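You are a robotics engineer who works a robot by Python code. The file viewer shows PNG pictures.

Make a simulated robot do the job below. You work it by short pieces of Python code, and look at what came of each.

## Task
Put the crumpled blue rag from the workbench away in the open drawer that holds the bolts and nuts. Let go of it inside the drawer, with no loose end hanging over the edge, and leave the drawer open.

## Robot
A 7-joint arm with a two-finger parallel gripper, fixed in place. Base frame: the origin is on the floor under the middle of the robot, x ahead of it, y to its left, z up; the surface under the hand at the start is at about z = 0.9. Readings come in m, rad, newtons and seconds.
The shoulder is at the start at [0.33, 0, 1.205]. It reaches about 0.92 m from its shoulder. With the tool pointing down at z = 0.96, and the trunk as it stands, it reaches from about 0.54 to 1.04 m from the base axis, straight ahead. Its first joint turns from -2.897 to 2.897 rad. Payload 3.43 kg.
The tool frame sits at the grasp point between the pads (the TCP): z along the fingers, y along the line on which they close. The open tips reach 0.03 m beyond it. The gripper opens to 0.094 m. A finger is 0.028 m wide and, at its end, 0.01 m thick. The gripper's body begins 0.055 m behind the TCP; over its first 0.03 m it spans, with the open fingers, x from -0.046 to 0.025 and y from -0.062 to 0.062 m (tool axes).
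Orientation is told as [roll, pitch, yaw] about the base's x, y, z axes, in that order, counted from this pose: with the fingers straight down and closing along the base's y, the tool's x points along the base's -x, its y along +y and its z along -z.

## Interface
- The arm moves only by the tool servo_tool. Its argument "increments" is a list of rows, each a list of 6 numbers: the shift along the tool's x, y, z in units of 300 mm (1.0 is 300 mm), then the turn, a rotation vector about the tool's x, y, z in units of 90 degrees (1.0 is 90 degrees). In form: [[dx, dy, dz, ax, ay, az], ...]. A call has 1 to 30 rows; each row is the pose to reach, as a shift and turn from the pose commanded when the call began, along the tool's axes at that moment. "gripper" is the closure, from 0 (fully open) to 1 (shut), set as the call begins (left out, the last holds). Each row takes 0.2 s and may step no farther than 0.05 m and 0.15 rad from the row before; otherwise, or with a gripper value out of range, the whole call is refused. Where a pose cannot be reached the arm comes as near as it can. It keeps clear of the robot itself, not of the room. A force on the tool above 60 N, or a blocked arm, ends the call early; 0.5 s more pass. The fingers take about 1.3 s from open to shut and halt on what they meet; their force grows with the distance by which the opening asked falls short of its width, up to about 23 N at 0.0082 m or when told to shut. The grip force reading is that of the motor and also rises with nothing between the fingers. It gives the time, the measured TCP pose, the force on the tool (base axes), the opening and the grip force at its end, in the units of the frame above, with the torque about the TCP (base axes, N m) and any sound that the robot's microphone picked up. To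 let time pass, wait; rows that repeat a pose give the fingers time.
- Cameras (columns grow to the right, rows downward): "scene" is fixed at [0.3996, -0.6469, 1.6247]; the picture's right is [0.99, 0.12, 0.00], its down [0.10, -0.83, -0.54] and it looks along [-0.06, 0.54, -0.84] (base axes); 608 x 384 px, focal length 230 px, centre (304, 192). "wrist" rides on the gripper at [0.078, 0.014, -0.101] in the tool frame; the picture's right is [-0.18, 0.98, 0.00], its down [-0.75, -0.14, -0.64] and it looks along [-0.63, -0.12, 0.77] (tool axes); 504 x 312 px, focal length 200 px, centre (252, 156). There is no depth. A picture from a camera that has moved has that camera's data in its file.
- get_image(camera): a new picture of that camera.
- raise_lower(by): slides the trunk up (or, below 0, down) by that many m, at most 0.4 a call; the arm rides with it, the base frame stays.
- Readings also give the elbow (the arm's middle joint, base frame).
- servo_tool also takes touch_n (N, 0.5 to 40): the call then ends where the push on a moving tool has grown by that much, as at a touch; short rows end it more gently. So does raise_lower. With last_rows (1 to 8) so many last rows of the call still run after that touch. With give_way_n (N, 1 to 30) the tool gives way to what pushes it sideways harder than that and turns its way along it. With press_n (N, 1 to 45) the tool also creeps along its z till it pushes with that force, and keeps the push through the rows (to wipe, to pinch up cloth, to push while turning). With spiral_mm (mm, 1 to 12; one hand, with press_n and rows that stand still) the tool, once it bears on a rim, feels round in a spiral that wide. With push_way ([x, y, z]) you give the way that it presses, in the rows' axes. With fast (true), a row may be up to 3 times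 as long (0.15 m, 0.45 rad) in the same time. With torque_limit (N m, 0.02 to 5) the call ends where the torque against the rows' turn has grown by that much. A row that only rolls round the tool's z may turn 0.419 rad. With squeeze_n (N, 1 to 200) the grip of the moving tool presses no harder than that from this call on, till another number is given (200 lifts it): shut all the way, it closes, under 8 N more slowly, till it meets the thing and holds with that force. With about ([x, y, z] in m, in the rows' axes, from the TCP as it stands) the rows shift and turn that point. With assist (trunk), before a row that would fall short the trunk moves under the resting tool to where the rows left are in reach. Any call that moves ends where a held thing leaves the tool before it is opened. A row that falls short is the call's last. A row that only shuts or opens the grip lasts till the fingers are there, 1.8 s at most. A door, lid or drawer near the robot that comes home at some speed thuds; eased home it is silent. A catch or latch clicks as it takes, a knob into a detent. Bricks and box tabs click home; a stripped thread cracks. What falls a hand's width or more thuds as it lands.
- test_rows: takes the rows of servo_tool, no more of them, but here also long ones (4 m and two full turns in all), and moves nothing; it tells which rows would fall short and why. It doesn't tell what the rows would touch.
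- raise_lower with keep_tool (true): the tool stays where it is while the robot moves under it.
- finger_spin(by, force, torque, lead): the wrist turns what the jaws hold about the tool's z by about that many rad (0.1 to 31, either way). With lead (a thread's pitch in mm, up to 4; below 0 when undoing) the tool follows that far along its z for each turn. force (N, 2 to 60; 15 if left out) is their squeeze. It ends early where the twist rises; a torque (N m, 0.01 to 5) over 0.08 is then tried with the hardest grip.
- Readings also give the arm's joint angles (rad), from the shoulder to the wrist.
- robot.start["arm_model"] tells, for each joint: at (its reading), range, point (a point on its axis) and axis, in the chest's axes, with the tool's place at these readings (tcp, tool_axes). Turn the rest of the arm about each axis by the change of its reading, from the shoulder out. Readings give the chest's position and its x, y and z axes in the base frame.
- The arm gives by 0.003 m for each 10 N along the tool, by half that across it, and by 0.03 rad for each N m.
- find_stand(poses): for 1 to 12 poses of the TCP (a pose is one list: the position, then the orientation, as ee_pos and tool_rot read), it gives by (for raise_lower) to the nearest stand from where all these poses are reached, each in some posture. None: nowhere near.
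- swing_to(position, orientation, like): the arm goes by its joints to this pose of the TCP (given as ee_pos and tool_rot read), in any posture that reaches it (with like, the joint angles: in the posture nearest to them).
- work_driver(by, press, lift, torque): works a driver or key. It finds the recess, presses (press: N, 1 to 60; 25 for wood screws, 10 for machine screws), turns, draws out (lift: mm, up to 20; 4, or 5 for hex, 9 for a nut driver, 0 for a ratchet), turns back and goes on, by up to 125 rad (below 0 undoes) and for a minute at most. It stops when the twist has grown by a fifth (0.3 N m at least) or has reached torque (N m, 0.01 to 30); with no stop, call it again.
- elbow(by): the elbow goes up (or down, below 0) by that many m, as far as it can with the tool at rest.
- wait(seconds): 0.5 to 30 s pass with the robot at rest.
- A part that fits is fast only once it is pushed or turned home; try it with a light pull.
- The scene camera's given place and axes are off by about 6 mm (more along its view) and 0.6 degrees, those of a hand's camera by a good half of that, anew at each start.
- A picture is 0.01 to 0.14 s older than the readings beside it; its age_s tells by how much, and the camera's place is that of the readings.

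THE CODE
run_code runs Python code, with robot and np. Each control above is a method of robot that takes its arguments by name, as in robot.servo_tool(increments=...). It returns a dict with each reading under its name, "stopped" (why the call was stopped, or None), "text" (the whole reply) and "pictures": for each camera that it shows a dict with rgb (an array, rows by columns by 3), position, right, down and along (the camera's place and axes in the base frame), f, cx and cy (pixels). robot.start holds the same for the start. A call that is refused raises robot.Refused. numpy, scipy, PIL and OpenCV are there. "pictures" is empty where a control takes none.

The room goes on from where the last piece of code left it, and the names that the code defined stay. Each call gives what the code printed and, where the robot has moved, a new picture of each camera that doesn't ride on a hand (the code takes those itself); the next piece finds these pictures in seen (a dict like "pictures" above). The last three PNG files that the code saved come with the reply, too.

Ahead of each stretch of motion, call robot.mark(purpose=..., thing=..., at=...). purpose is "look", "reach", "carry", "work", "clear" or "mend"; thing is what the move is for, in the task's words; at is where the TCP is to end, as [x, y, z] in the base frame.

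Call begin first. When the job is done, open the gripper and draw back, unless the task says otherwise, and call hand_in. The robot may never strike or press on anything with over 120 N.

Request:
begin()

```text
The code runs in /workdir/runs/start0.
time: 0.0
ee_pos: [0.6483, -0.1006, 1.227]
tool_rot: [0.0, 0.0, 0.0]
ft_force: [-0.3, -0.2, 1.0]
moment: [-0.01, -0.01, 0.03]
width: 0.0939
gripper_force: 0.0
joint angles: [-0.681, 1.778, 1.061, 1.962, -1.981, -1.943, -1.414]
elbow: [0.6308, 0.1995, 1.2963]
trunk travel left (down, up): [-0.4, 0.21]
chest position: [0.3304, 0.0006, 1.2042]
chest axes: [[1.0, 0.0, -0.0002], [0.0, 1.0, 0.0], [0.0002, 0.0, 1.0]]
at 0 s; pictures: scene
```

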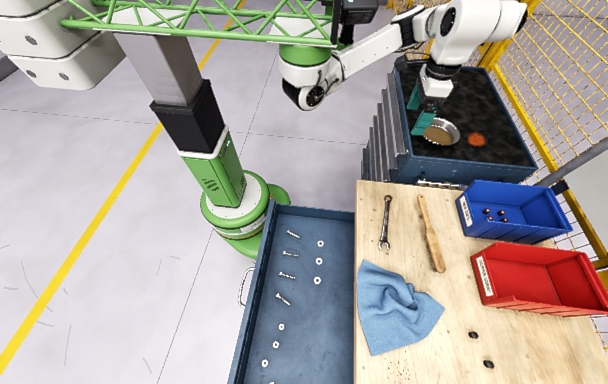

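```python
from PIL import Image
import cv2
print(robot.start.keys())
print(robot.start['arm_model'])
s = robot.get_image(camera='scene'); w = robot.get_image(camera='wrist')
print(s.keys())
S = s['pictures']['scene']; W = w['pictures']['wrist']
for k,v in S.items():
    if k!='rgb': print(k,v)
for k,v in W.items():
    if k!='rgb': print(k,v)
def save(pic,name,box=None,sc=3):
    im = Image.fromarray(np.asarray(pic['rgb']).astype(np.uint8))
    if box: im = im.crop(box)
    im = im.resize((im.width*sc,im.height*sc),Image.BICUBIC)
    im.save(name)
save(S,'s0.png',sc=3)
save(S,'s0c.png',box=(220,180,480,384),sc=5)
save(W,'w0.png',sc=3)
```

```text
dict_keys(['stopped', 'text', 'time', 'ee_pos', 'tool_rot', 'ft_force', 'moment', 'width', 'gripper_force', 'joint angles', 'elbow', 'trunk travel left (down, up)', 'chest position', 'chest axes', 'pictures', 'arm_model'])
{'at': [-0.68138, 1.77797, 1.06186, 1.96245, -1.98095, -1.9422, -1.41302], 'range': [[-2.86234, 2.86234], [-1.15192, 2.16421], [-2.56563, 2.56563], [0.03491, 2.56563], [-2.86234, 2.86234], [-2.00713, 2.00713], [-3.00197, 3.00197]], 'point': [[-0.0003, -0.0001, 0.1003], [-0.0002, -0.0001, 0.0003], [0.0844, 0.0685, 0.0232], [0.2994, 0.2008, 0.0946], [0.348, 0.1146, 0.1467], [0.3169, -0.1015, 0.2277], [0.3169, -0.1014, 0.1577]], 'axis': [[0.0002, 0.0, -1.0], [0.6299, -0.7767, 0.0001], [0.76, 0.6164, 0.2059], [0.4466, -0.2653, -0.8545], [0.1463, -0.9206, 0.3622], [-0.9876, -0.1572, -0.0008], [0.0006, 0.0009, -1.0]], 'slides': [False, False, False, False, False, False, False], 'tcp': [0.317, -0.1013, 0.0227], 'tool_axes': [[-1.0, -0.0002, -0.0006], [-0.0002, 1.0, 0.0009], [0.0006, 0.0009, -1.0]]}
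dict_keys(['stopped', 'text', 'taken', 'pictures'])
position [ 0.3996 -0.6469  1.6247]
right [0.993  0.1185 0.    ]
down [ 0.0996 -0.8344 -0.542 ]
along [-0.0642  0.5382 -0.8404]
f 230.0
cx 304.0
cy 192.0
age_s 0.029
position [ 0.5703 -0.0866  1.3291]
right [ 1.843e-01  9.828e-01 -1.000e-04]
down [ 0.7543 -0.1414  0.6412]
along [ 0.6302 -0.1183 -0.7673]
f 200.1
cx 252.0
cy 156.0
age_s 0.038
at 0 s; pictures: s0.png, s0c.png, w0.png
```

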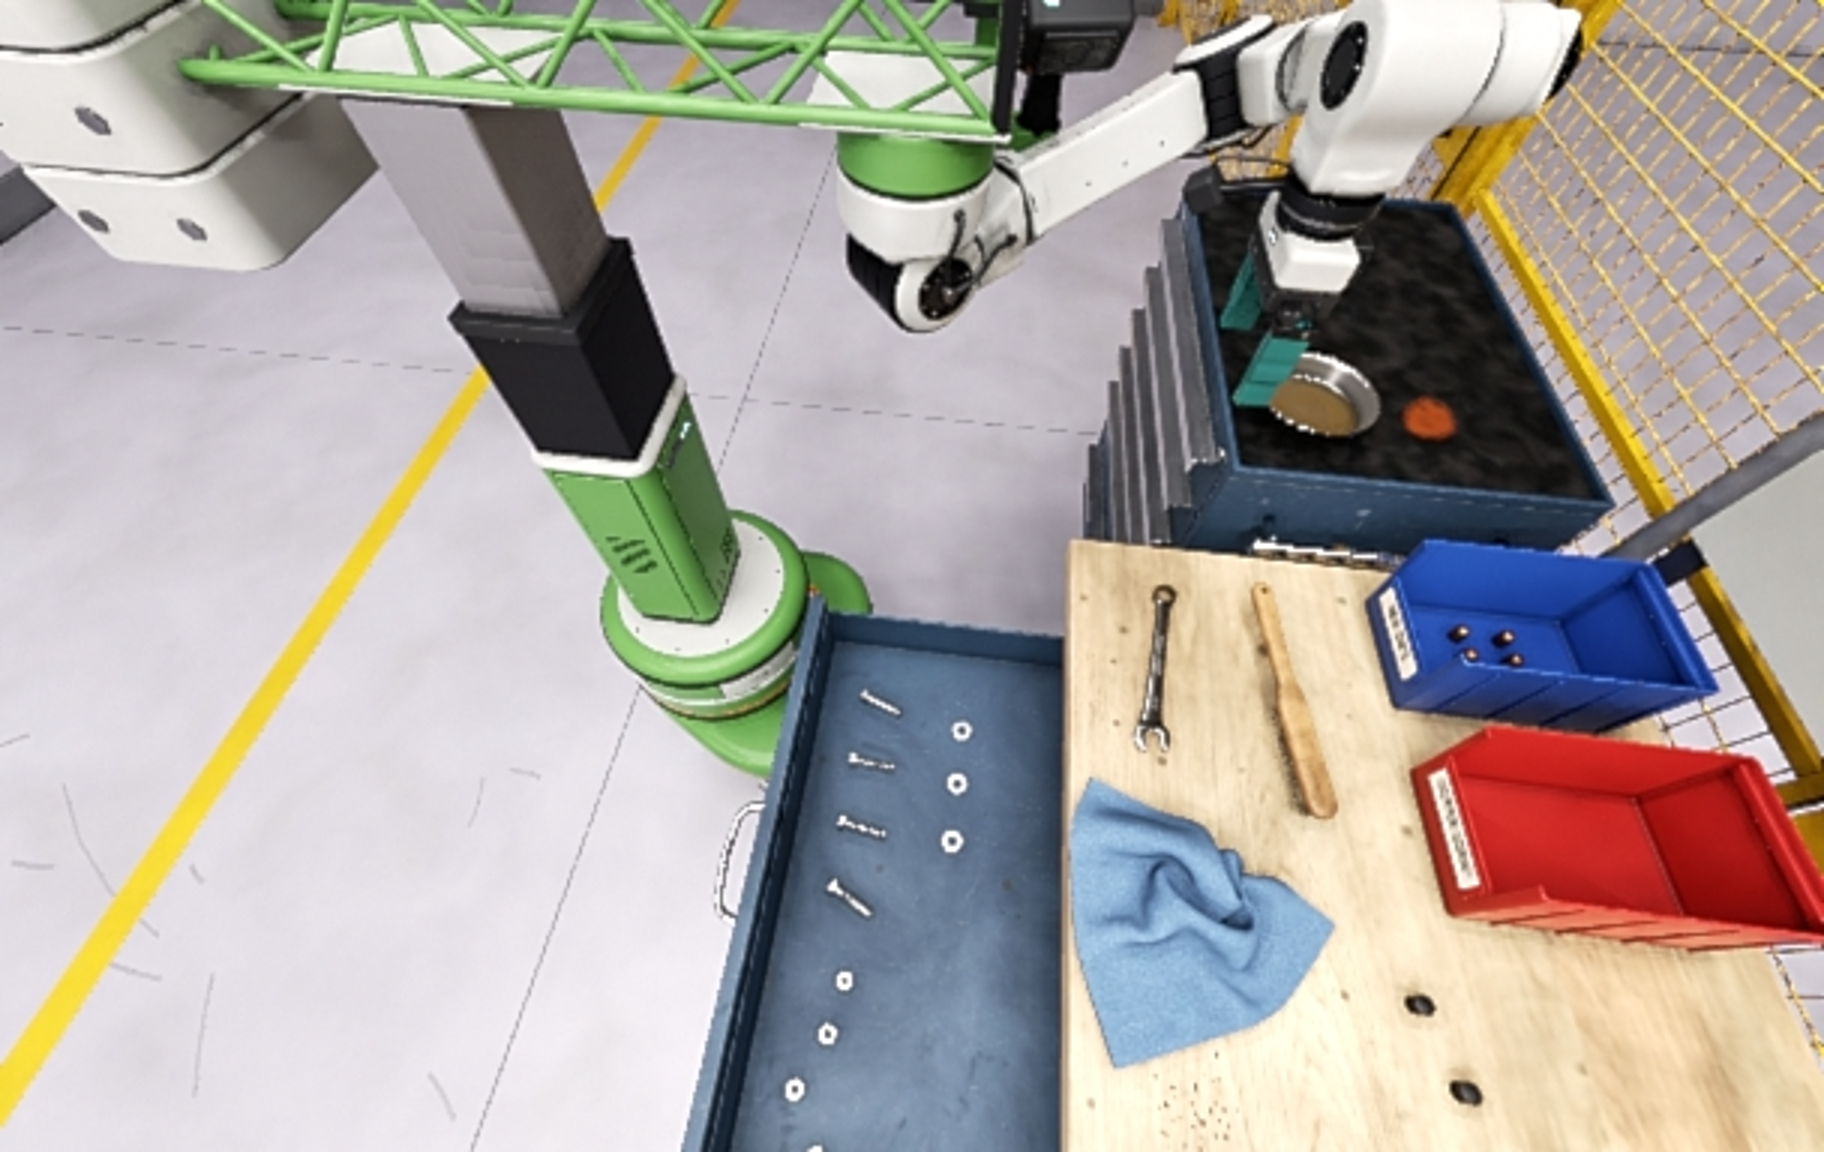

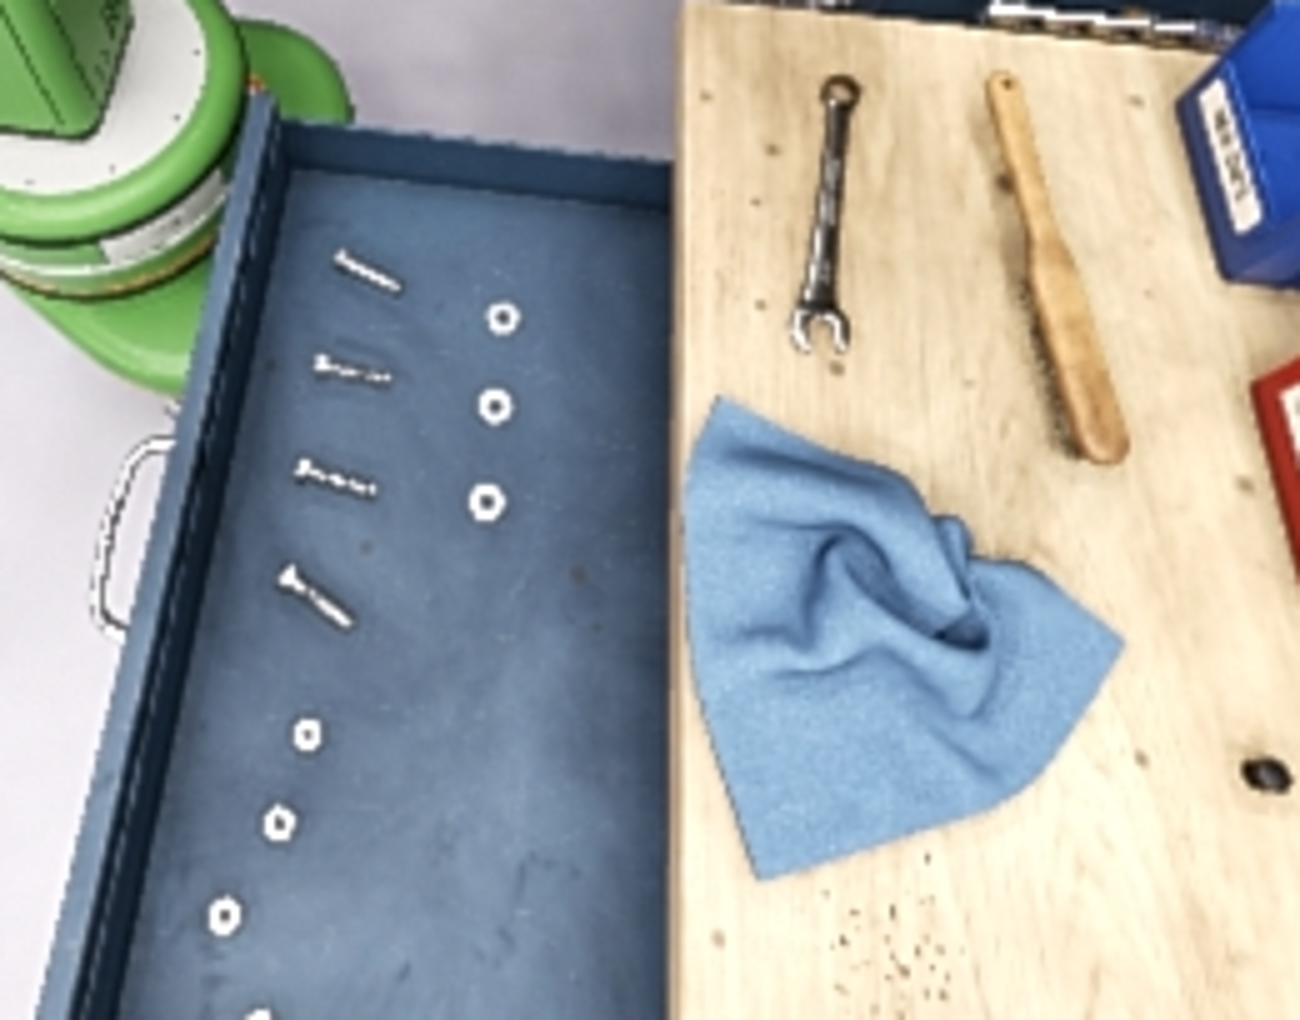

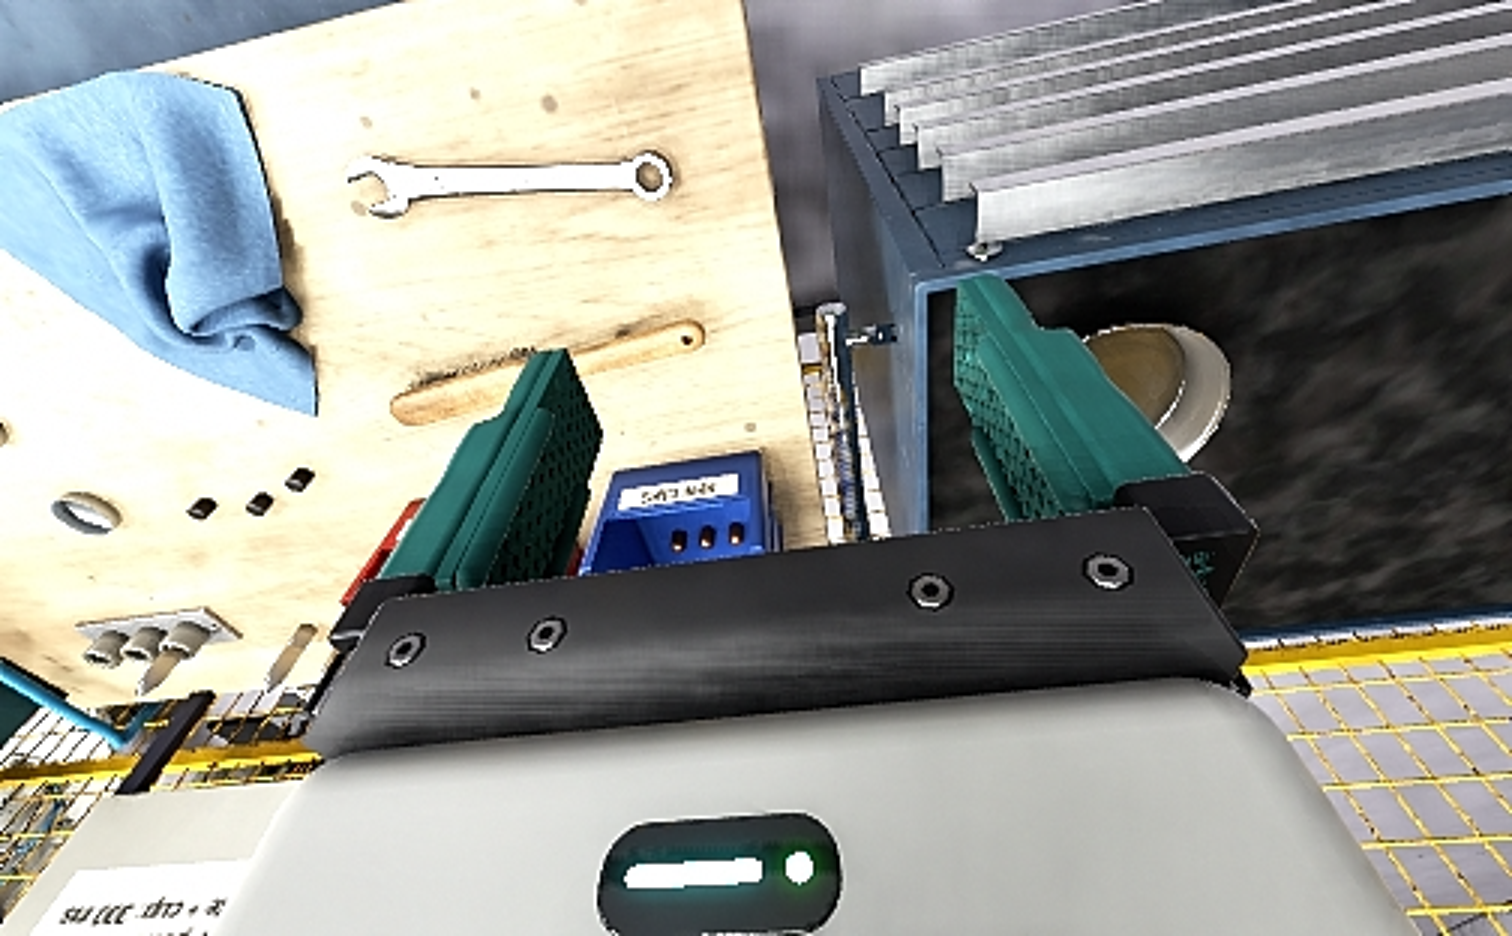

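```python
def ray(P,u,v):
    d = np.array(P['along'])+np.array(P['right'])*(u-P['cx'])/P['f']+np.array(P['down'])*(v-P['cy'])/P['f']
    return np.array(P['position']), d/np.linalg.norm(d)
def onz(P,u,v,z):
    o,d = ray(P,u,v); return o+d*(z-o[2])/d[2]
def tri(*obs):
    A=np.zeros((3,3));b=np.zeros(3);R=[]
    for P,u,v in obs:
        o,d=ray(P,u,v);M=np.eye(3)-np.outer(d,d);A+=M;b+=M@o;R.append((o,M))
    x=np.linalg.solve(A,b)
    return x.round(4),[round(float(np.linalg.norm(M@(x-o))),4) for o,M in R]
def proj(P,x):
    d=np.array(x)-np.array(P['position']);z=d@np.array(P['along'])
    return P['cx']+P['f']*(d@np.array(P['right']))/z, P['cy']+P['f']*(d@np.array(P['down']))/z
sc=lambda x,y:(S,220+x/5,180+y/5)
wc=lambda x,y:(W,x/3,y/3)
print('ring',tri(sc(841,92),wc(651,175)))
print('brush hole',tri(sc(1005,85),wc(687,340)))
print('rag corner1',tri(sc(720,397),wc(238,90)))
print('rag corner2',tri(sc(1124,642),wc(317,415)))
print('rag fold',tri(sc(950,518),wc(298,312)))
print('rag pit',tri(sc(840,545),wc(160,255)))
print('rag pit2',tri(sc(975,635),wc(230,338)))
print('knot',tri(sc(773,149),wc(548,103)))
print('black',tri(sc(1267,775),wc(299,479)))
for n,p in dict(c1=(720,397),c2=(1124,642),c3=(760,880),mid=(880,620),e1=(683,10),e2=(672,1000)).items():
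    print(n,onz(*sc(*p),0.9).round(3))
for z in (0.7,0.75,0.8,0.85):
    print(z,[onz(*sc(*p),z).round(3)[:2] for p in [(285,122),(670,160),(290,170),(668,208),(120,1010),(75,1010),(668,1010)]])
```

```text
ring (array([ 0.6586, -0.1739,  0.8999]), [0.003, 0.003])
brush hole (array([ 0.7633, -0.1745,  0.9323]), [0.0033, 0.0033])
rag corner1 (array([ 0.566 , -0.4105,  0.8955]), [0.003, 0.003])
rag corner2 (array([ 0.7941, -0.5227,  0.8917]), [0.0034, 0.0034])
rag fold (array([ 0.7014, -0.4679,  0.899 ]), [0.0039, 0.0039])
rag pit (array([ 0.6312, -0.4987,  0.9324]), [0.0107, 0.0107])
rag pit2 (array([ 0.7081, -0.5311,  0.9021]), [0.0058, 0.0058])
knot (array([ 0.6078, -0.2256,  0.8953]), [0.0029, 0.0029])
black (array([ 0.8537, -0.5808,  0.8978]), [0.0034, 0.0034])
c1 [ 0.562 -0.411  0.9  ]
c2 [ 0.786 -0.524  0.9  ]
c3 [ 0.577 -0.66   0.9  ]
mid [ 0.65  -0.529  0.9  ]
e1 [ 0.54  -0.113  0.9  ]
e2 [ 0.532 -0.713  0.9  ]
0.7 [array([ 0.213, -0.137]), array([ 0.567, -0.135]), array([ 0.227, -0.186]), array([ 0.565, -0.183]), array([ 0.227, -0.778]), array([ 0.199, -0.781]), array([ 0.566, -0.737])]
0.75 [array([ 0.223, -0.165]), array([ 0.558, -0.163]), array([ 0.236, -0.211]), array([ 0.556, -0.208]), array([ 0.236, -0.77 ]), array([ 0.21 , -0.774]), array([ 0.557, -0.732])]
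0.8 [array([ 0.233, -0.192]), array([ 0.549, -0.19 ]), array([ 0.245, -0.236]), array([ 0.547, -0.233]), array([ 0.245, -0.763]), array([ 0.22 , -0.766]), array([ 0.548, -0.727])]
0.85 [array([ 0.243, -0.22 ]), array([ 0.54 , -0.218]), array([ 0.255, -0.261]), array([ 0.538, -0.258]), array([ 0.255, -0.756]), array([ 0.231, -0.759]), array([ 0.539, -0.722])]
at 0 s; pictures: none, as the robot has not moved
```

```python
from scipy.spatial.transform import Rotation as Rot, Slerp
R0=np.diag([-1.,1,-1])
def Rof(rpy): return Rot.from_euler('xyz',rpy).as_matrix()@R0
state={'p':np.array(robot.start['ee_pos'],float),'rpy':np.array(robot.start['tool_rot'],float)}
def rows_for(poses,p0=None,rpy0=None):
    p0=state['p'] if p0 is None else p0; Rc=Rof(state['rpy'] if rpy0 is None else rpy0)
    out=[]
    for p,rpy in poses:
        d=Rc.T@(np.array(p)-p0)/0.3
        a=Rot.from_matrix(Rc.T@Rof(rpy)).as_rotvec()/(np.pi/2)
        out.append([float(x) for x in (*d,*a)])
    return out
def ease(n):
    t=np.arange(1,n+1)/n
    return 0.5-0.5*np.cos(np.pi*t)
def line(p1,rpy1,n):
    return [(state['p']+(np.array(p1)-state['p'])*s, state['rpy']+(np.array(rpy1)-state['rpy'])*s) for s in ease(n)]
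def upd(r):
    state['p']=np.array(r['ee_pos'],float); state['rpy']=np.array(r['tool_rot'],float)
    print(r['text'])
yaw=np.radians(-35)
ps=[((0.66,-0.51,1.05),(0,0,yaw)),((0.665,-0.52,0.925),(0,0,yaw)),((0.665,-0.52,1.15),(0,0,yaw)),((0.41,-0.57,1.12),(0,0,yaw)),((0.41,-0.57,0.80),(0,0,yaw))]
r=robot.test_rows(increments=rows_for(ps)); print(r['text'])
# top-down view of the rag from the scene camera
def ortho(P,z,x0,x1,y0,y1,res=0.0004):
    xs=np.arange(x0,x1,res); ys=np.arange(y1,y0,-res)
    X,Y=np.meshgrid(xs,ys); D=np.stack([X,Y,np.full_like(X,z)],-1)-np.array(P['position'])
    zz=D@np.array(P['along']); u=P['cx']+P['f']*(D@np.array(P['right']))/zz; v=P['cy']+P['f']*(D@np.array(P['down']))/zz
    im=cv2.remap(np.asarray(P['rgb']).astype(np.uint8),(u-0.5).astype(np.float32),(v-0.5).astype(np.float32),cv2.INTER_CUBIC)
    for x in np.arange(np.ceil(x0/0.05)*0.05,x1,0.05):
        c=int((x-x0)/res); cv2.line(im,(c,0),(c,im.shape[0]),(255,0,0),1); cv2.putText(im,f'{x:.2f}',(c+2,14),0,0.5,(255,0,0),1)
    for y in np.arange(np.ceil(y0/0.05)*0.05,y1,0.05):
        c=int((y1-y)/res); cv2.line(im,(0,c),(im.shape[1],c),(255,0,0),1); cv2.putText(im,f'{y:.2f}',(2,c-2),0,0.5,(255,0,0),1)
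    return im
Image.fromarray(np.hstack([ortho(S,0.91,0.5,0.85,-0.7,-0.35,0.0005),ortho(W,0.91,0.5,0.85,-0.7,-0.35,0.0005)])).save('o.png')
```

```text
every row is in reach
at 0 s; pictures: scene, o.png
```

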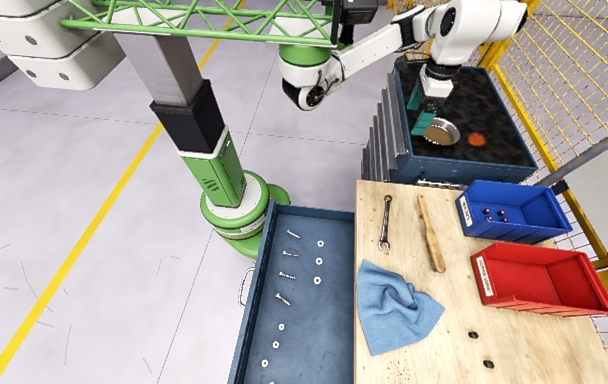

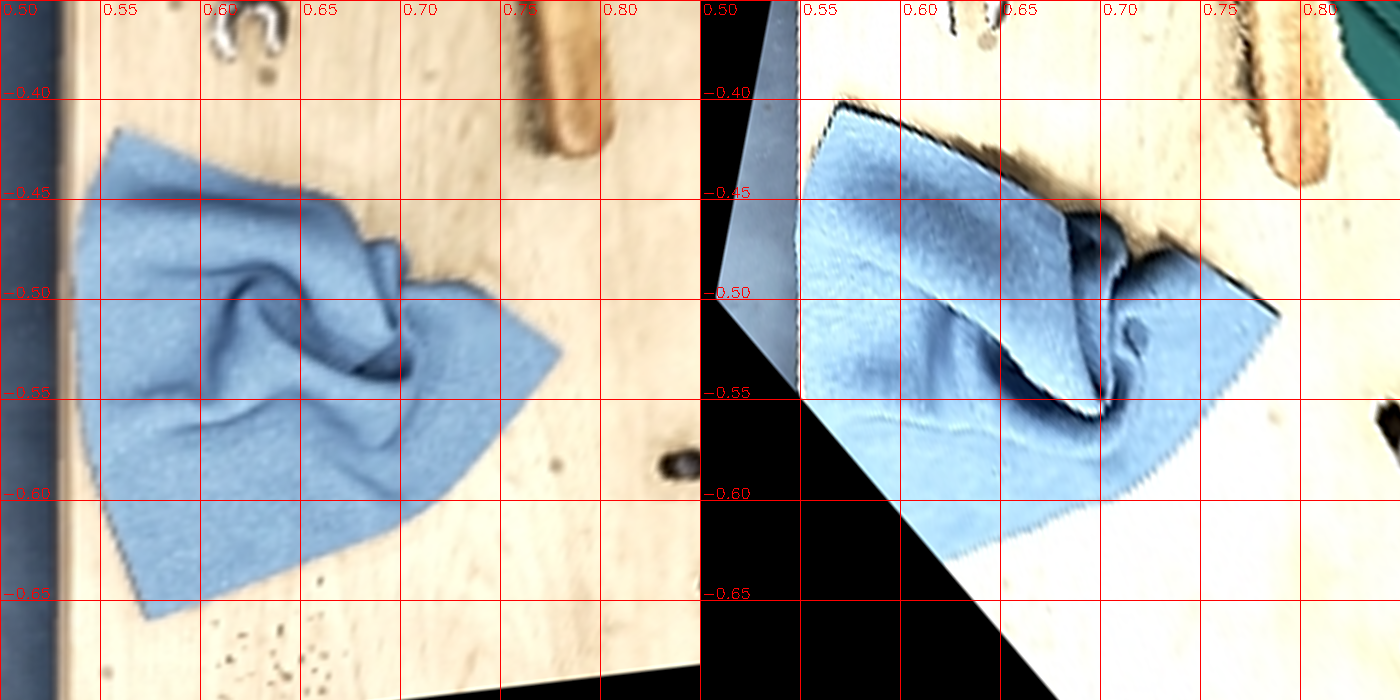

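```python
yaw=np.radians(-25)
robot.mark(purpose='reach',thing='crumpled blue rag',at=[0.65,-0.52,0.93])
r=robot.servo_tool(increments=rows_for(line((0.65,-0.518,1.04),(0,0,yaw),17)),gripper=0.0); upd(r)
W1=robot.get_image(camera='wrist')['pictures']['wrist']
save(W1,'w1.png',sc=3)
Image.fromarray(ortho(W1,0.91,0.5,0.85,-0.7,-0.35,0.0004)).save('o.png')
```

```text
time: 3.8
ee_pos: [0.6482, -0.5178, 1.041]
tool_rot: [0.006, 0.0, -0.433]
ft_force: [0.4, -0.7, -0.5]
moment: [-0.02, -0.01, 0.0]
width: 0.0939
gripper_force: 0.0
joint angles: [0.433, 1.669, 1.611, 1.061, -1.672, -1.588, -1.059]
elbow: [0.6498, -0.1886, 1.2408]
joints allow a turn about the tool's z of: [4.014, -1.92]
trunk travel left (down, up): [-0.4, 0.21]
chest position: [0.3311, -0.0005, 1.2023]
chest axes: [[1.0, 0.0, -0.0002], [0.0, 1.0, 0.0001], [0.0002, -0.0001, 1.0]]
at 4 s; pictures: scene, w1.png, o.png
```

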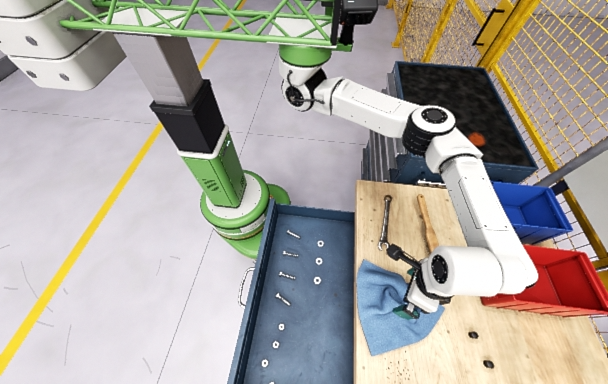

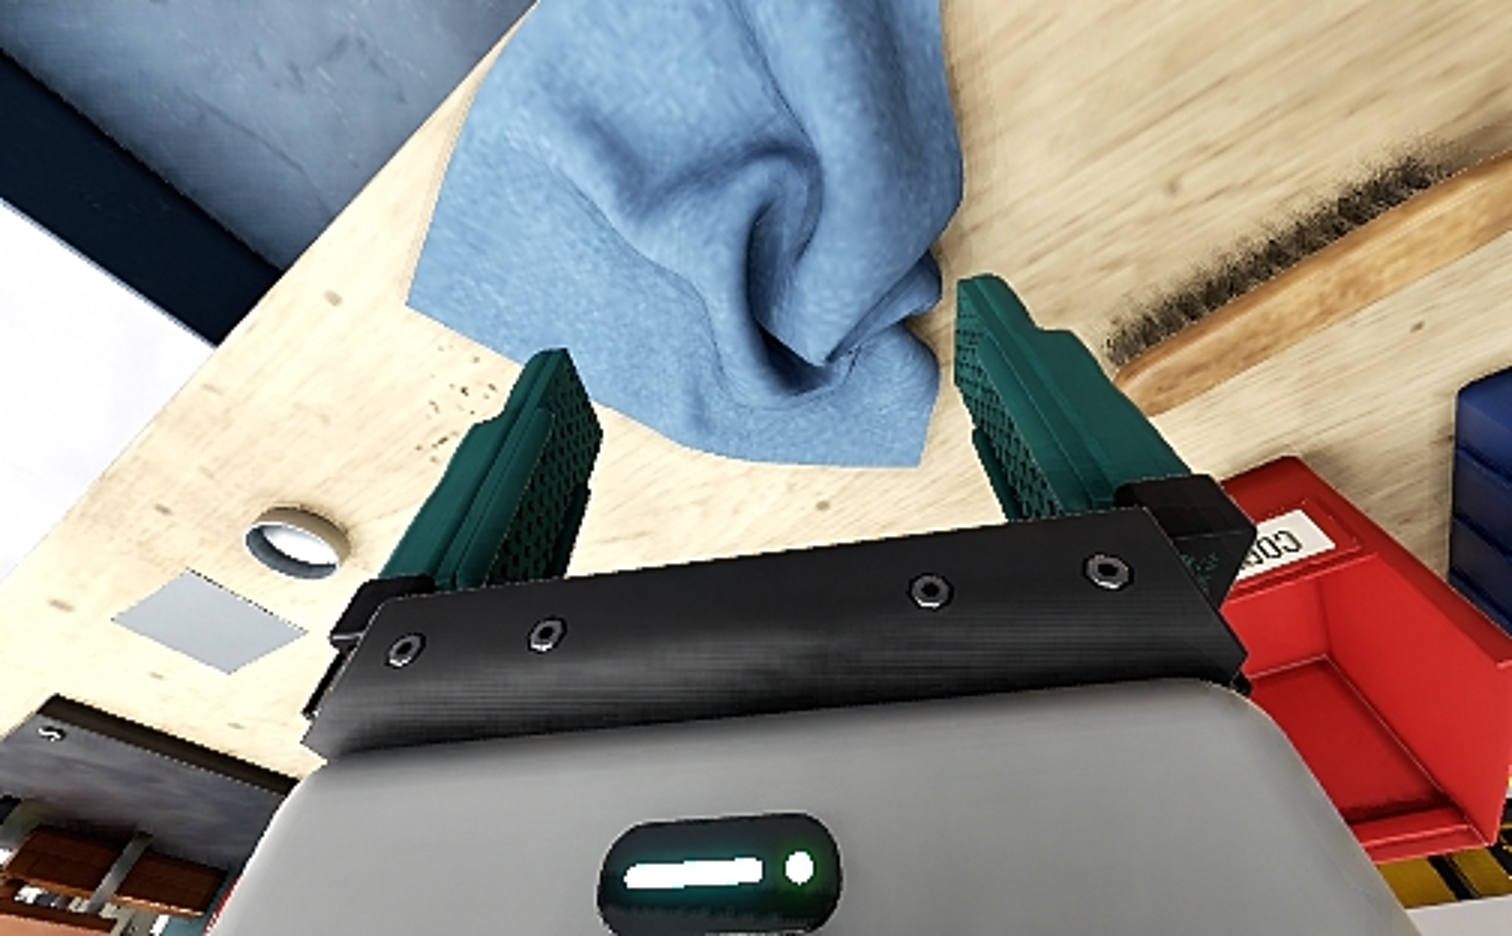

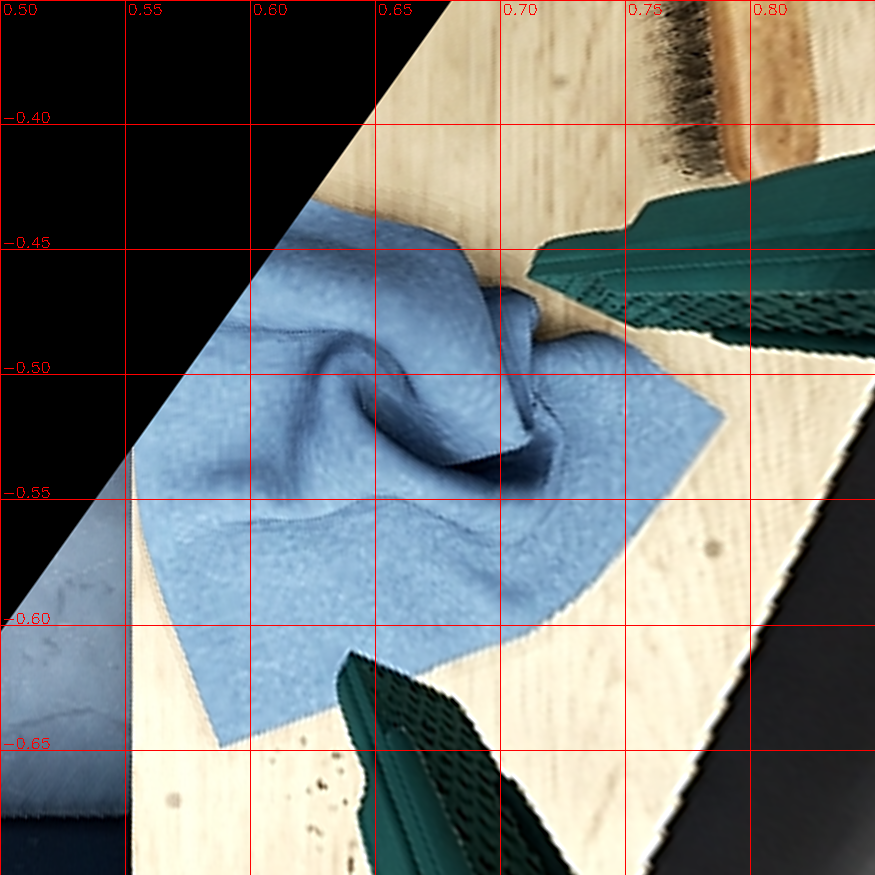

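```python
w1=lambda x,y:(W1,x/3,y/3)
print('c2',tri(sc(1124,642),wc(317,415),w1(920,466)), tri(wc(317,415),w1(920,466)))
print('c3',tri(sc(760,880),w1(407,303)))
print('knot a',tri(sc(718,938),w1(333,297)))
print('knot b',tri(sc(1142,758),w1(823,505)))
print('tip',tri(wc(205,335),w1(825,362)))
def ortho2(P,z,x0,x1,y0,y1,res):
    xs=np.arange(x0,x1,res); ys=np.arange(y1,y0,-res)
    X,Y=np.meshgrid(xs,ys); D=np.stack([X,Y,np.full_like(X,z)],-1)-np.array(P['position'])
    zz=D@np.array(P['along']); u=P['cx']+P['f']*(D@np.array(P['right']))/zz; v=P['cy']+P['f']*(D@np.array(P['down']))/zz
    im=cv2.remap(np.asarray(P['rgb']).astype(np.float32).mean(2),(u-0.5).astype(np.float32),(v-0.5).astype(np.float32),cv2.INTER_CUBIC)
    hp=im-cv2.GaussianBlur(im,(0,0),25)
    return np.clip(128+6*hp,0,255).astype(np.uint8)
Image.fromarray(np.hstack([ortho2(S,0.76,0.35,0.6,-0.85,-0.5,0.0005),ortho2(W1,0.76,0.35,0.6,-0.85,-0.5,0.0005)])).save('o.png')
for z in (0.72,0.75,0.78,0.81,0.84):
    print(z,[onz(*w1(*p),z).round(3)[:2] for p in [(0,50),(280,270),(0,200),(215,345)]])
```

```text
c2 (array([ 0.7946, -0.52  ,  0.8966]), [0.007, 0.0009, 0.0062]) (array([ 0.7946, -0.5159,  0.9021]), [0.002, 0.002])
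c3 (array([ 0.5841, -0.6612,  0.8893]), [0.0045, 0.0045])
knot a (array([ 0.563 , -0.6887,  0.8848]), [0.0047, 0.0047])
knot b (array([ 0.7925, -0.5776,  0.8935]), [0.0055, 0.0055])
tip (array([ 0.6986, -0.5181,  0.9325]), [0.0001, 0.0001])
0.72 [array([ 0.363, -0.845]), array([ 0.523, -0.843]), array([ 0.391, -0.946]), array([ 0.525, -0.943])]
0.75 [array([ 0.378, -0.818]), array([ 0.528, -0.817]), array([ 0.405, -0.912]), array([ 0.529, -0.909])]
0.78 [array([ 0.394, -0.792]), array([ 0.532, -0.79 ]), array([ 0.419, -0.879]), array([ 0.533, -0.876])]
0.81 [array([ 0.41 , -0.765]), array([ 0.536, -0.764]), array([ 0.432, -0.845]), array([ 0.538, -0.842])]
0.84 [array([ 0.426, -0.739]), array([ 0.541, -0.737]), array([ 0.446, -0.811]), array([ 0.542, -0.809])]
at 4 s; pictures: o.png
```

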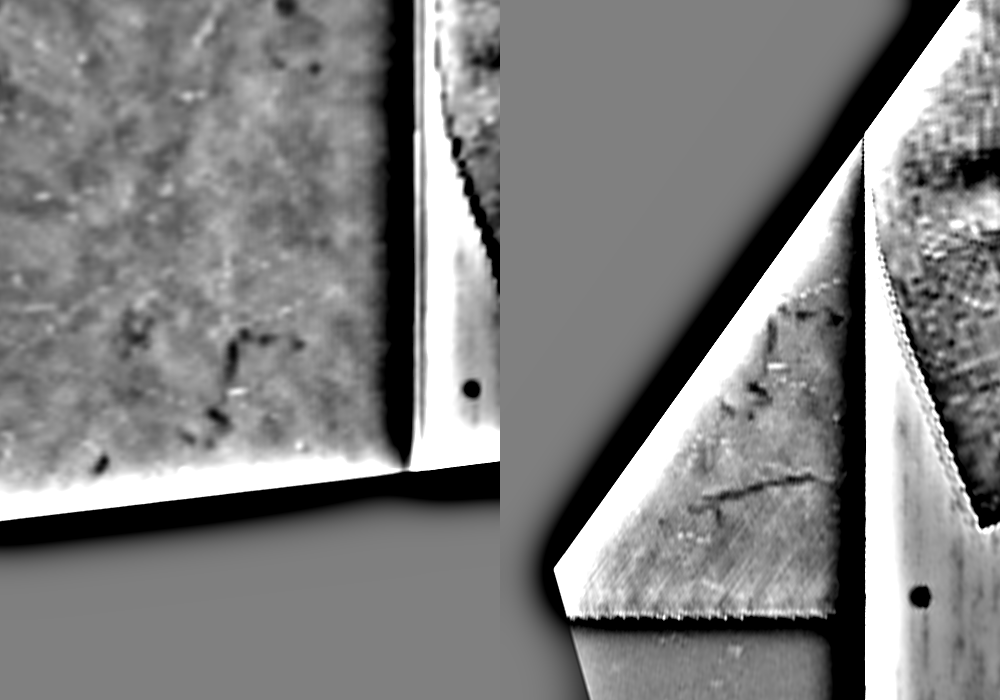

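```python
r=robot.servo_tool(increments=rows_for(line((0.652,-0.518,0.935),(0,0,yaw),9)),gripper=0.0); upd(r)
W2=robot.get_image(camera='wrist')['pictures']['wrist']
save(W2,'w2.png',sc=2)
```

```text
time: 5.9
ee_pos: [0.6501, -0.5202, 0.9397]
tool_rot: [0.007, 0.0, -0.438]
ft_force: [-1.7, 0.4, 13.2]
moment: [0.49, -0.32, 0.06]
width: 0.0939
gripper_force: 0.0
joint angles: [0.445, 1.494, 1.653, 1.031, -1.543, -1.468, -1.044]
elbow: [0.6458, -0.1966, 1.1832]
joints allow a turn about the tool's z of: [4.014, -1.92]
trunk travel left (down, up): [-0.4, 0.21]
chest position: [0.3292, -0.0005, 1.214]
chest axes: [[1.0, -0.0001, 0.0001], [0.0001, 1.0, -0.0001], [-0.0001, 0.0001, 1.0]]
at 6 s; pictures: scene, w2.png
```

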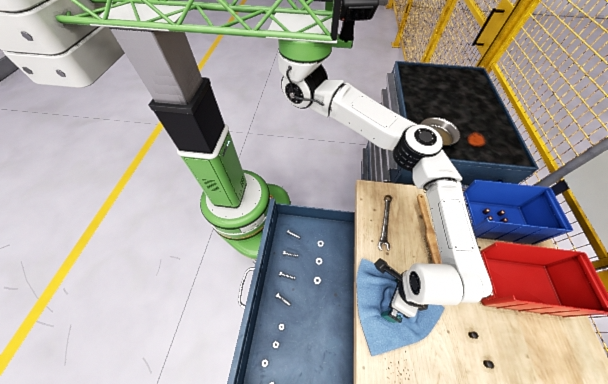

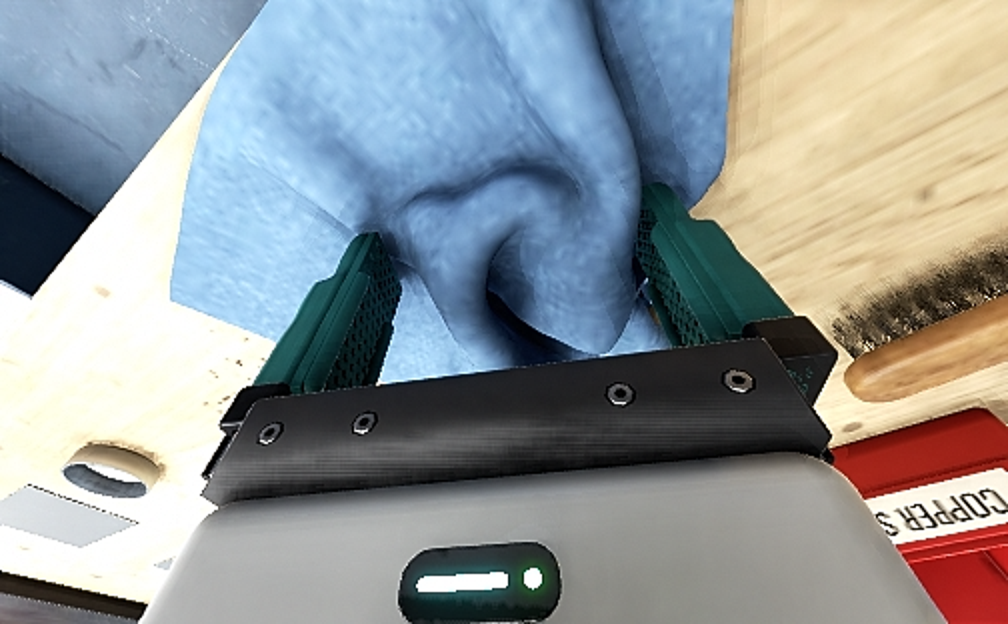

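```python
r=robot.servo_tool(increments=[[0,0,-0.002/0.3,0,0,0]]*9,gripper=1.0); upd(r)
W3=robot.get_image(camera='wrist')['pictures']['wrist']
save(W3,'w3.png',sc=2)
```

```text
time: 8.1
ee_pos: [0.6533, -0.5184, 0.9405]
tool_rot: [0.002, -0.005, -0.435]
ft_force: [1.9, 1.7, 10.8]
mean force: [0.61, 2.59, 10.73]
moment: [0.09, -0.21, 0.02]
width: 0.0225
gripper_force: 11.0
joint angles: [0.438, 1.492, 1.646, 1.037, -1.536, -1.466, -1.044]
elbow: [0.6448, -0.1903, 1.1826]
joints allow a turn about the tool's z of: [4.014, -1.92]
trunk travel left (down, up): [-0.409, 0.201]
chest position: [0.3293, -0.0005, 1.2137]
chest axes: [[1.0, 0.0, 0.0], [0.0, 1.0, -0.0001], [0.0, 0.0001, 1.0]]
at 8 s; pictures: scene, w3.png
```

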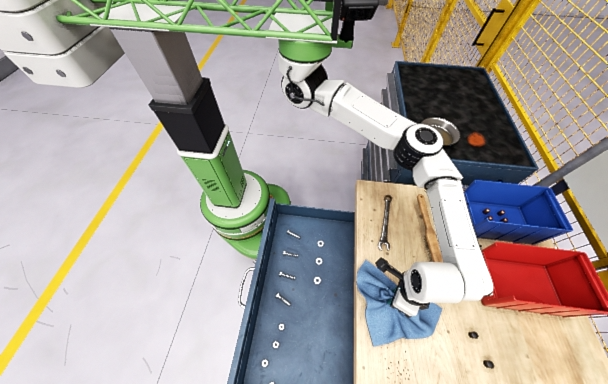

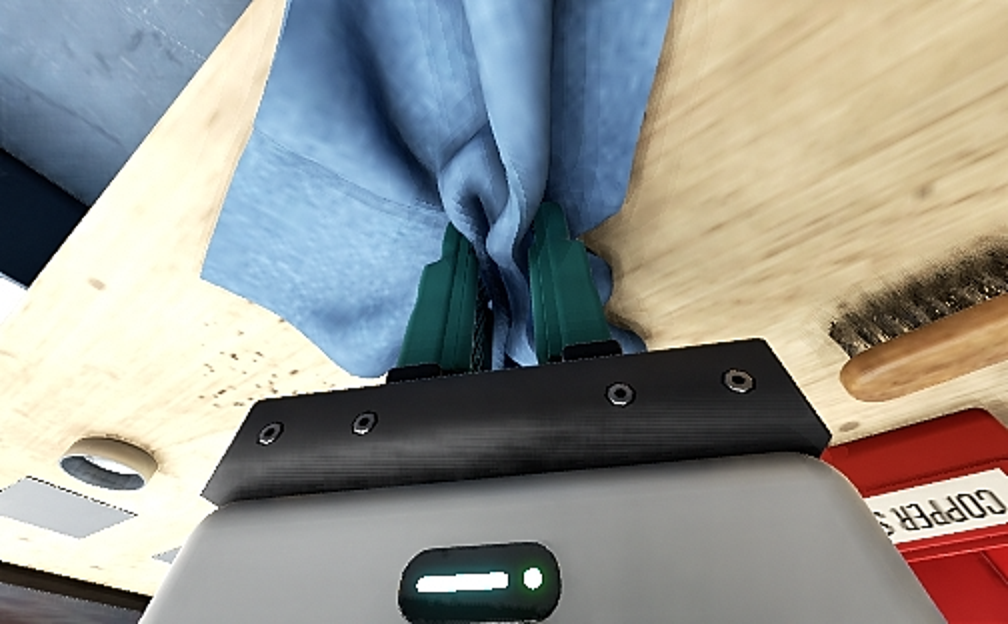

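```python
robot.mark(purpose='carry',thing='crumpled blue rag',at=[0.42,-0.57,0.80])
r=robot.servo_tool(increments=rows_for(line((0.635,-0.522,1.11),(0,0,yaw),11))); upd(r)
W4=robot.get_image(camera='wrist')['pictures']['wrist']
S4=robot.get_image(camera='scene')['pictures']['scene']
save(W4,'w4.png',sc=2); save(S4,'s4.png',box=(220,180,520,384),sc=4)
```

```text
time: 11.0
ee_pos: [0.635, -0.5231, 1.1048]
tool_rot: [-0.007, 0.002, -0.44]
ft_force: [-0.1, 0.0, -0.1]
moment: [0.01, -0.03, -0.06]
width: 0.0177
gripper_force: 21.9
joint angles: [0.452, 1.723, 1.52, 1.045, -1.681, -1.686, -1.07]
elbow: [0.6432, -0.1945, 1.2675]
joints allow a turn about the tool's z of: [4.014, -1.92]
trunk travel left (down, up): [-0.409, 0.201]
chest position: [0.3295, -0.0003, 1.2092]
chest axes: [[1.0, 0.0, -0.0002], [0.0, 1.0, 0.0001], [0.0002, -0.0001, 1.0]]
at 12 s; pictures: scene, w4.png, s4.png
```

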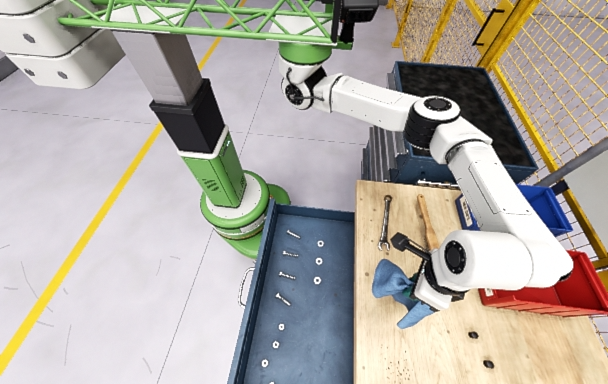

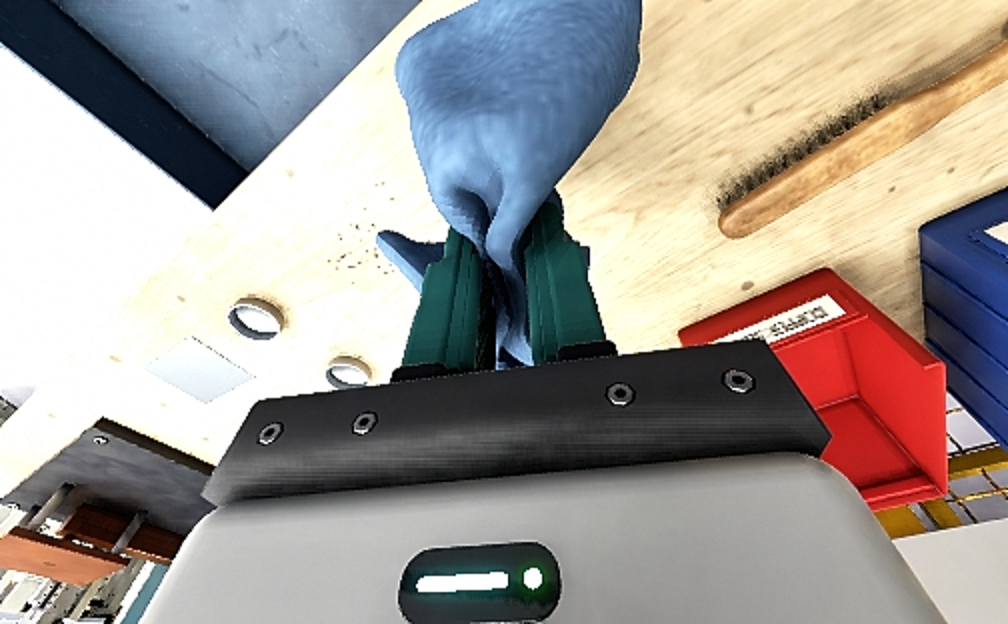

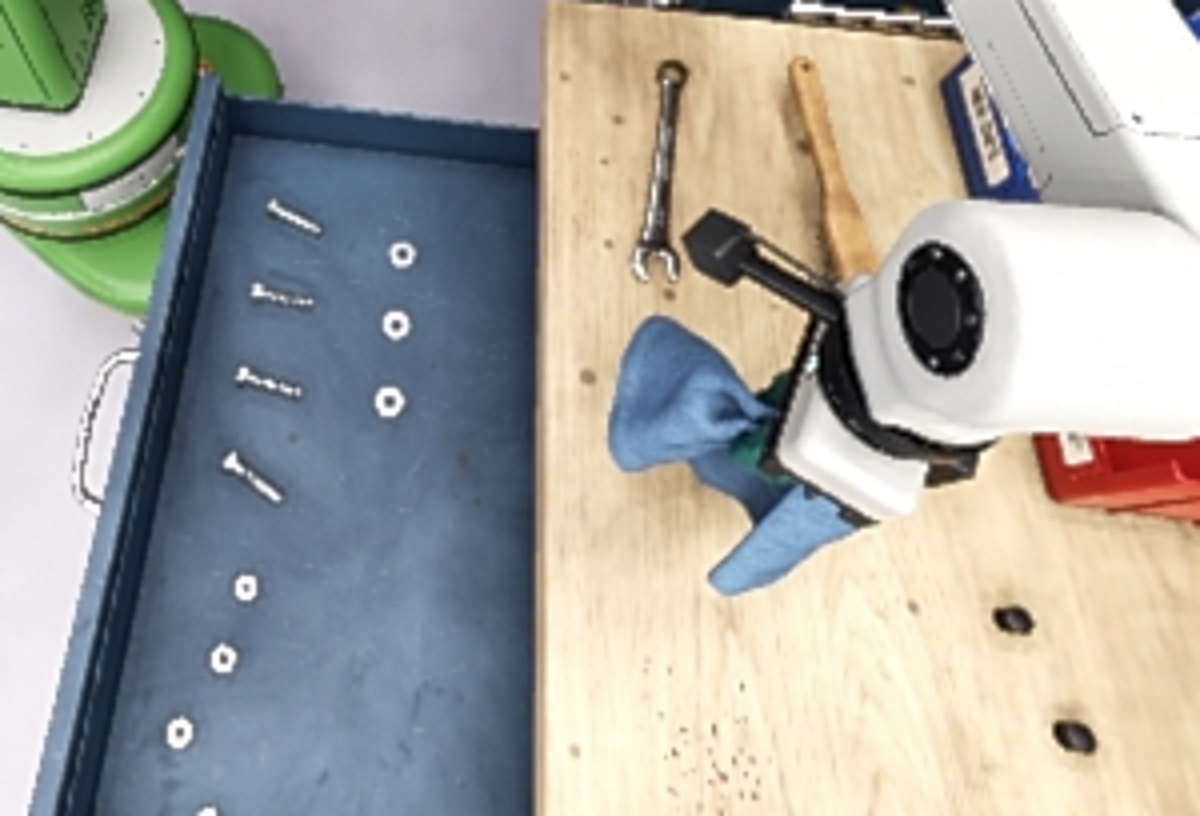

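```python
s4=lambda x,y:(S4,220+x/4,180+y/4)
w4=lambda x,y:(W4,x/2,y/2)
for n,a,b in [('tip',(712,580),(378,236)),('lobeL',(622,468),(398,62)),('pit',(720,408),(468,190))]:
    x,e=tri(s4(*a),w4(*b)); print(n,x,e,(x-state['p']).round(3))
for z in (1.0,1.04,1.08):
    print(z,[(onz(*s4(*p),z)-state['p']).round(3)[:2] for p in [(660,317),(610,420),(622,468),(712,580)]])
for p in [(503,317),(494,406),(486,502),(307,734),(279,823),(224,915),(350,622),(290,578)]:
    print(p,onz(*sc(*p),0.75).round(3))
```

```text
tip [ 0.6142 -0.5924  1.0161] [0.0039, 0.0039] [-0.021 -0.069 -0.089]
lobeL [ 0.5675 -0.5336  0.9923] [0.0008, 0.0008] [-0.068 -0.01  -0.113]
pit [ 0.6025 -0.5136  1.0867] [0.0037, 0.0037] [-0.032  0.01  -0.018]
1.0 [array([-0.039,  0.086]), array([-0.075,  0.015]), array([-0.069, -0.012]), array([-0.019, -0.067])]
1.04 [array([-0.051,  0.073]), array([-0.085,  0.006]), array([-0.08 , -0.019]), array([-0.033, -0.071])]
1.08 [array([-0.064,  0.059]), array([-0.096, -0.002]), array([-0.09 , -0.027]), array([-0.047, -0.075])]
(503, 317) [ 0.427 -0.319  0.75 ]
(494, 406) [ 0.425 -0.39   0.75 ]
(486, 502) [ 0.426 -0.46   0.75 ]
(307, 734) [ 0.322 -0.619  0.75 ]
(279, 823) [ 0.312 -0.669  0.75 ]
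(224, 915) [ 0.287 -0.719  0.75 ]
(350, 622) [ 0.339 -0.549  0.75 ]
(290, 578) [ 0.293 -0.527  0.75 ]
at 12 s; pictures: none, as the robot has not moved
```

```python
def bez(Ps,rpy1,n):
    Ps=[state['p']]+[np.array(p,float) for p in Ps]
    def B(t):
        Q=Ps
        while len(Q)>1: Q=[a*(1-t)+b*t for a,b in zip(Q[:-1],Q[1:])]
        return Q[0]
    T=np.linspace(0,1,400); C=np.array([B(t) for t in T]); L=np.r_[0,np.cumsum(np.linalg.norm(np.diff(C,axis=0),axis=1))]; L/=L[-1]
    return [(B(np.interp(s,L,T)), state['rpy']+(np.array(rpy1)-state['rpy'])*s) for s in ease(n)]
yaw2=np.radians(-35)
path=bez([(0.46,-0.615,1.12),(0.435,-0.63,1.10),(0.435,-0.63,0.915)],(0,0,yaw2),17)
t=robot.test_rows(increments=rows_for(path+[((0.435,-0.63,0.79),(0,0,yaw2))])); print(t['text'])
if 'every row is in reach' in t['text']:
    robot.mark(purpose='carry',thing='crumpled blue rag',at=[0.435,-0.63,0.80])
    r=robot.servo_tool(increments=rows_for(path)); upd(r)
    W5=robot.get_image(camera='wrist')['pictures']['wrist']
    S5=robot.get_image(camera='scene')['pictures']['scene']
    save(W5,'w5.png',sc=3); save(S5,'s5.png',box=(220,180,520,384),sc=4)
```

```text
every row is in reach
time: 15.5
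ee_pos: [0.4345, -0.629, 0.9155]
tool_rot: [-0.002, 0.005, -0.608]
ft_force: [-0.5, -0.3, -0.8]
moment: [-0.03, 0.02, 0.11]
width: 0.0171
gripper_force: 20.2
joint angles: [0.915, 1.422, 1.6, 0.84, -1.485, -1.45, -1.152]
elbow: [0.5266, -0.3116, 1.1602]
joints allow a turn about the tool's z of: [4.014, -1.745]
trunk travel left (down, up): [-0.404, 0.206]
chest position: [0.3306, -0.0005, 1.2193]
chest axes: [[1.0, 0.0, -0.0001], [0.0, 1.0, 0.0001], [0.0001, -0.0001, 1.0]]
at 16 s; pictures: scene, w5.png, s5.png
```

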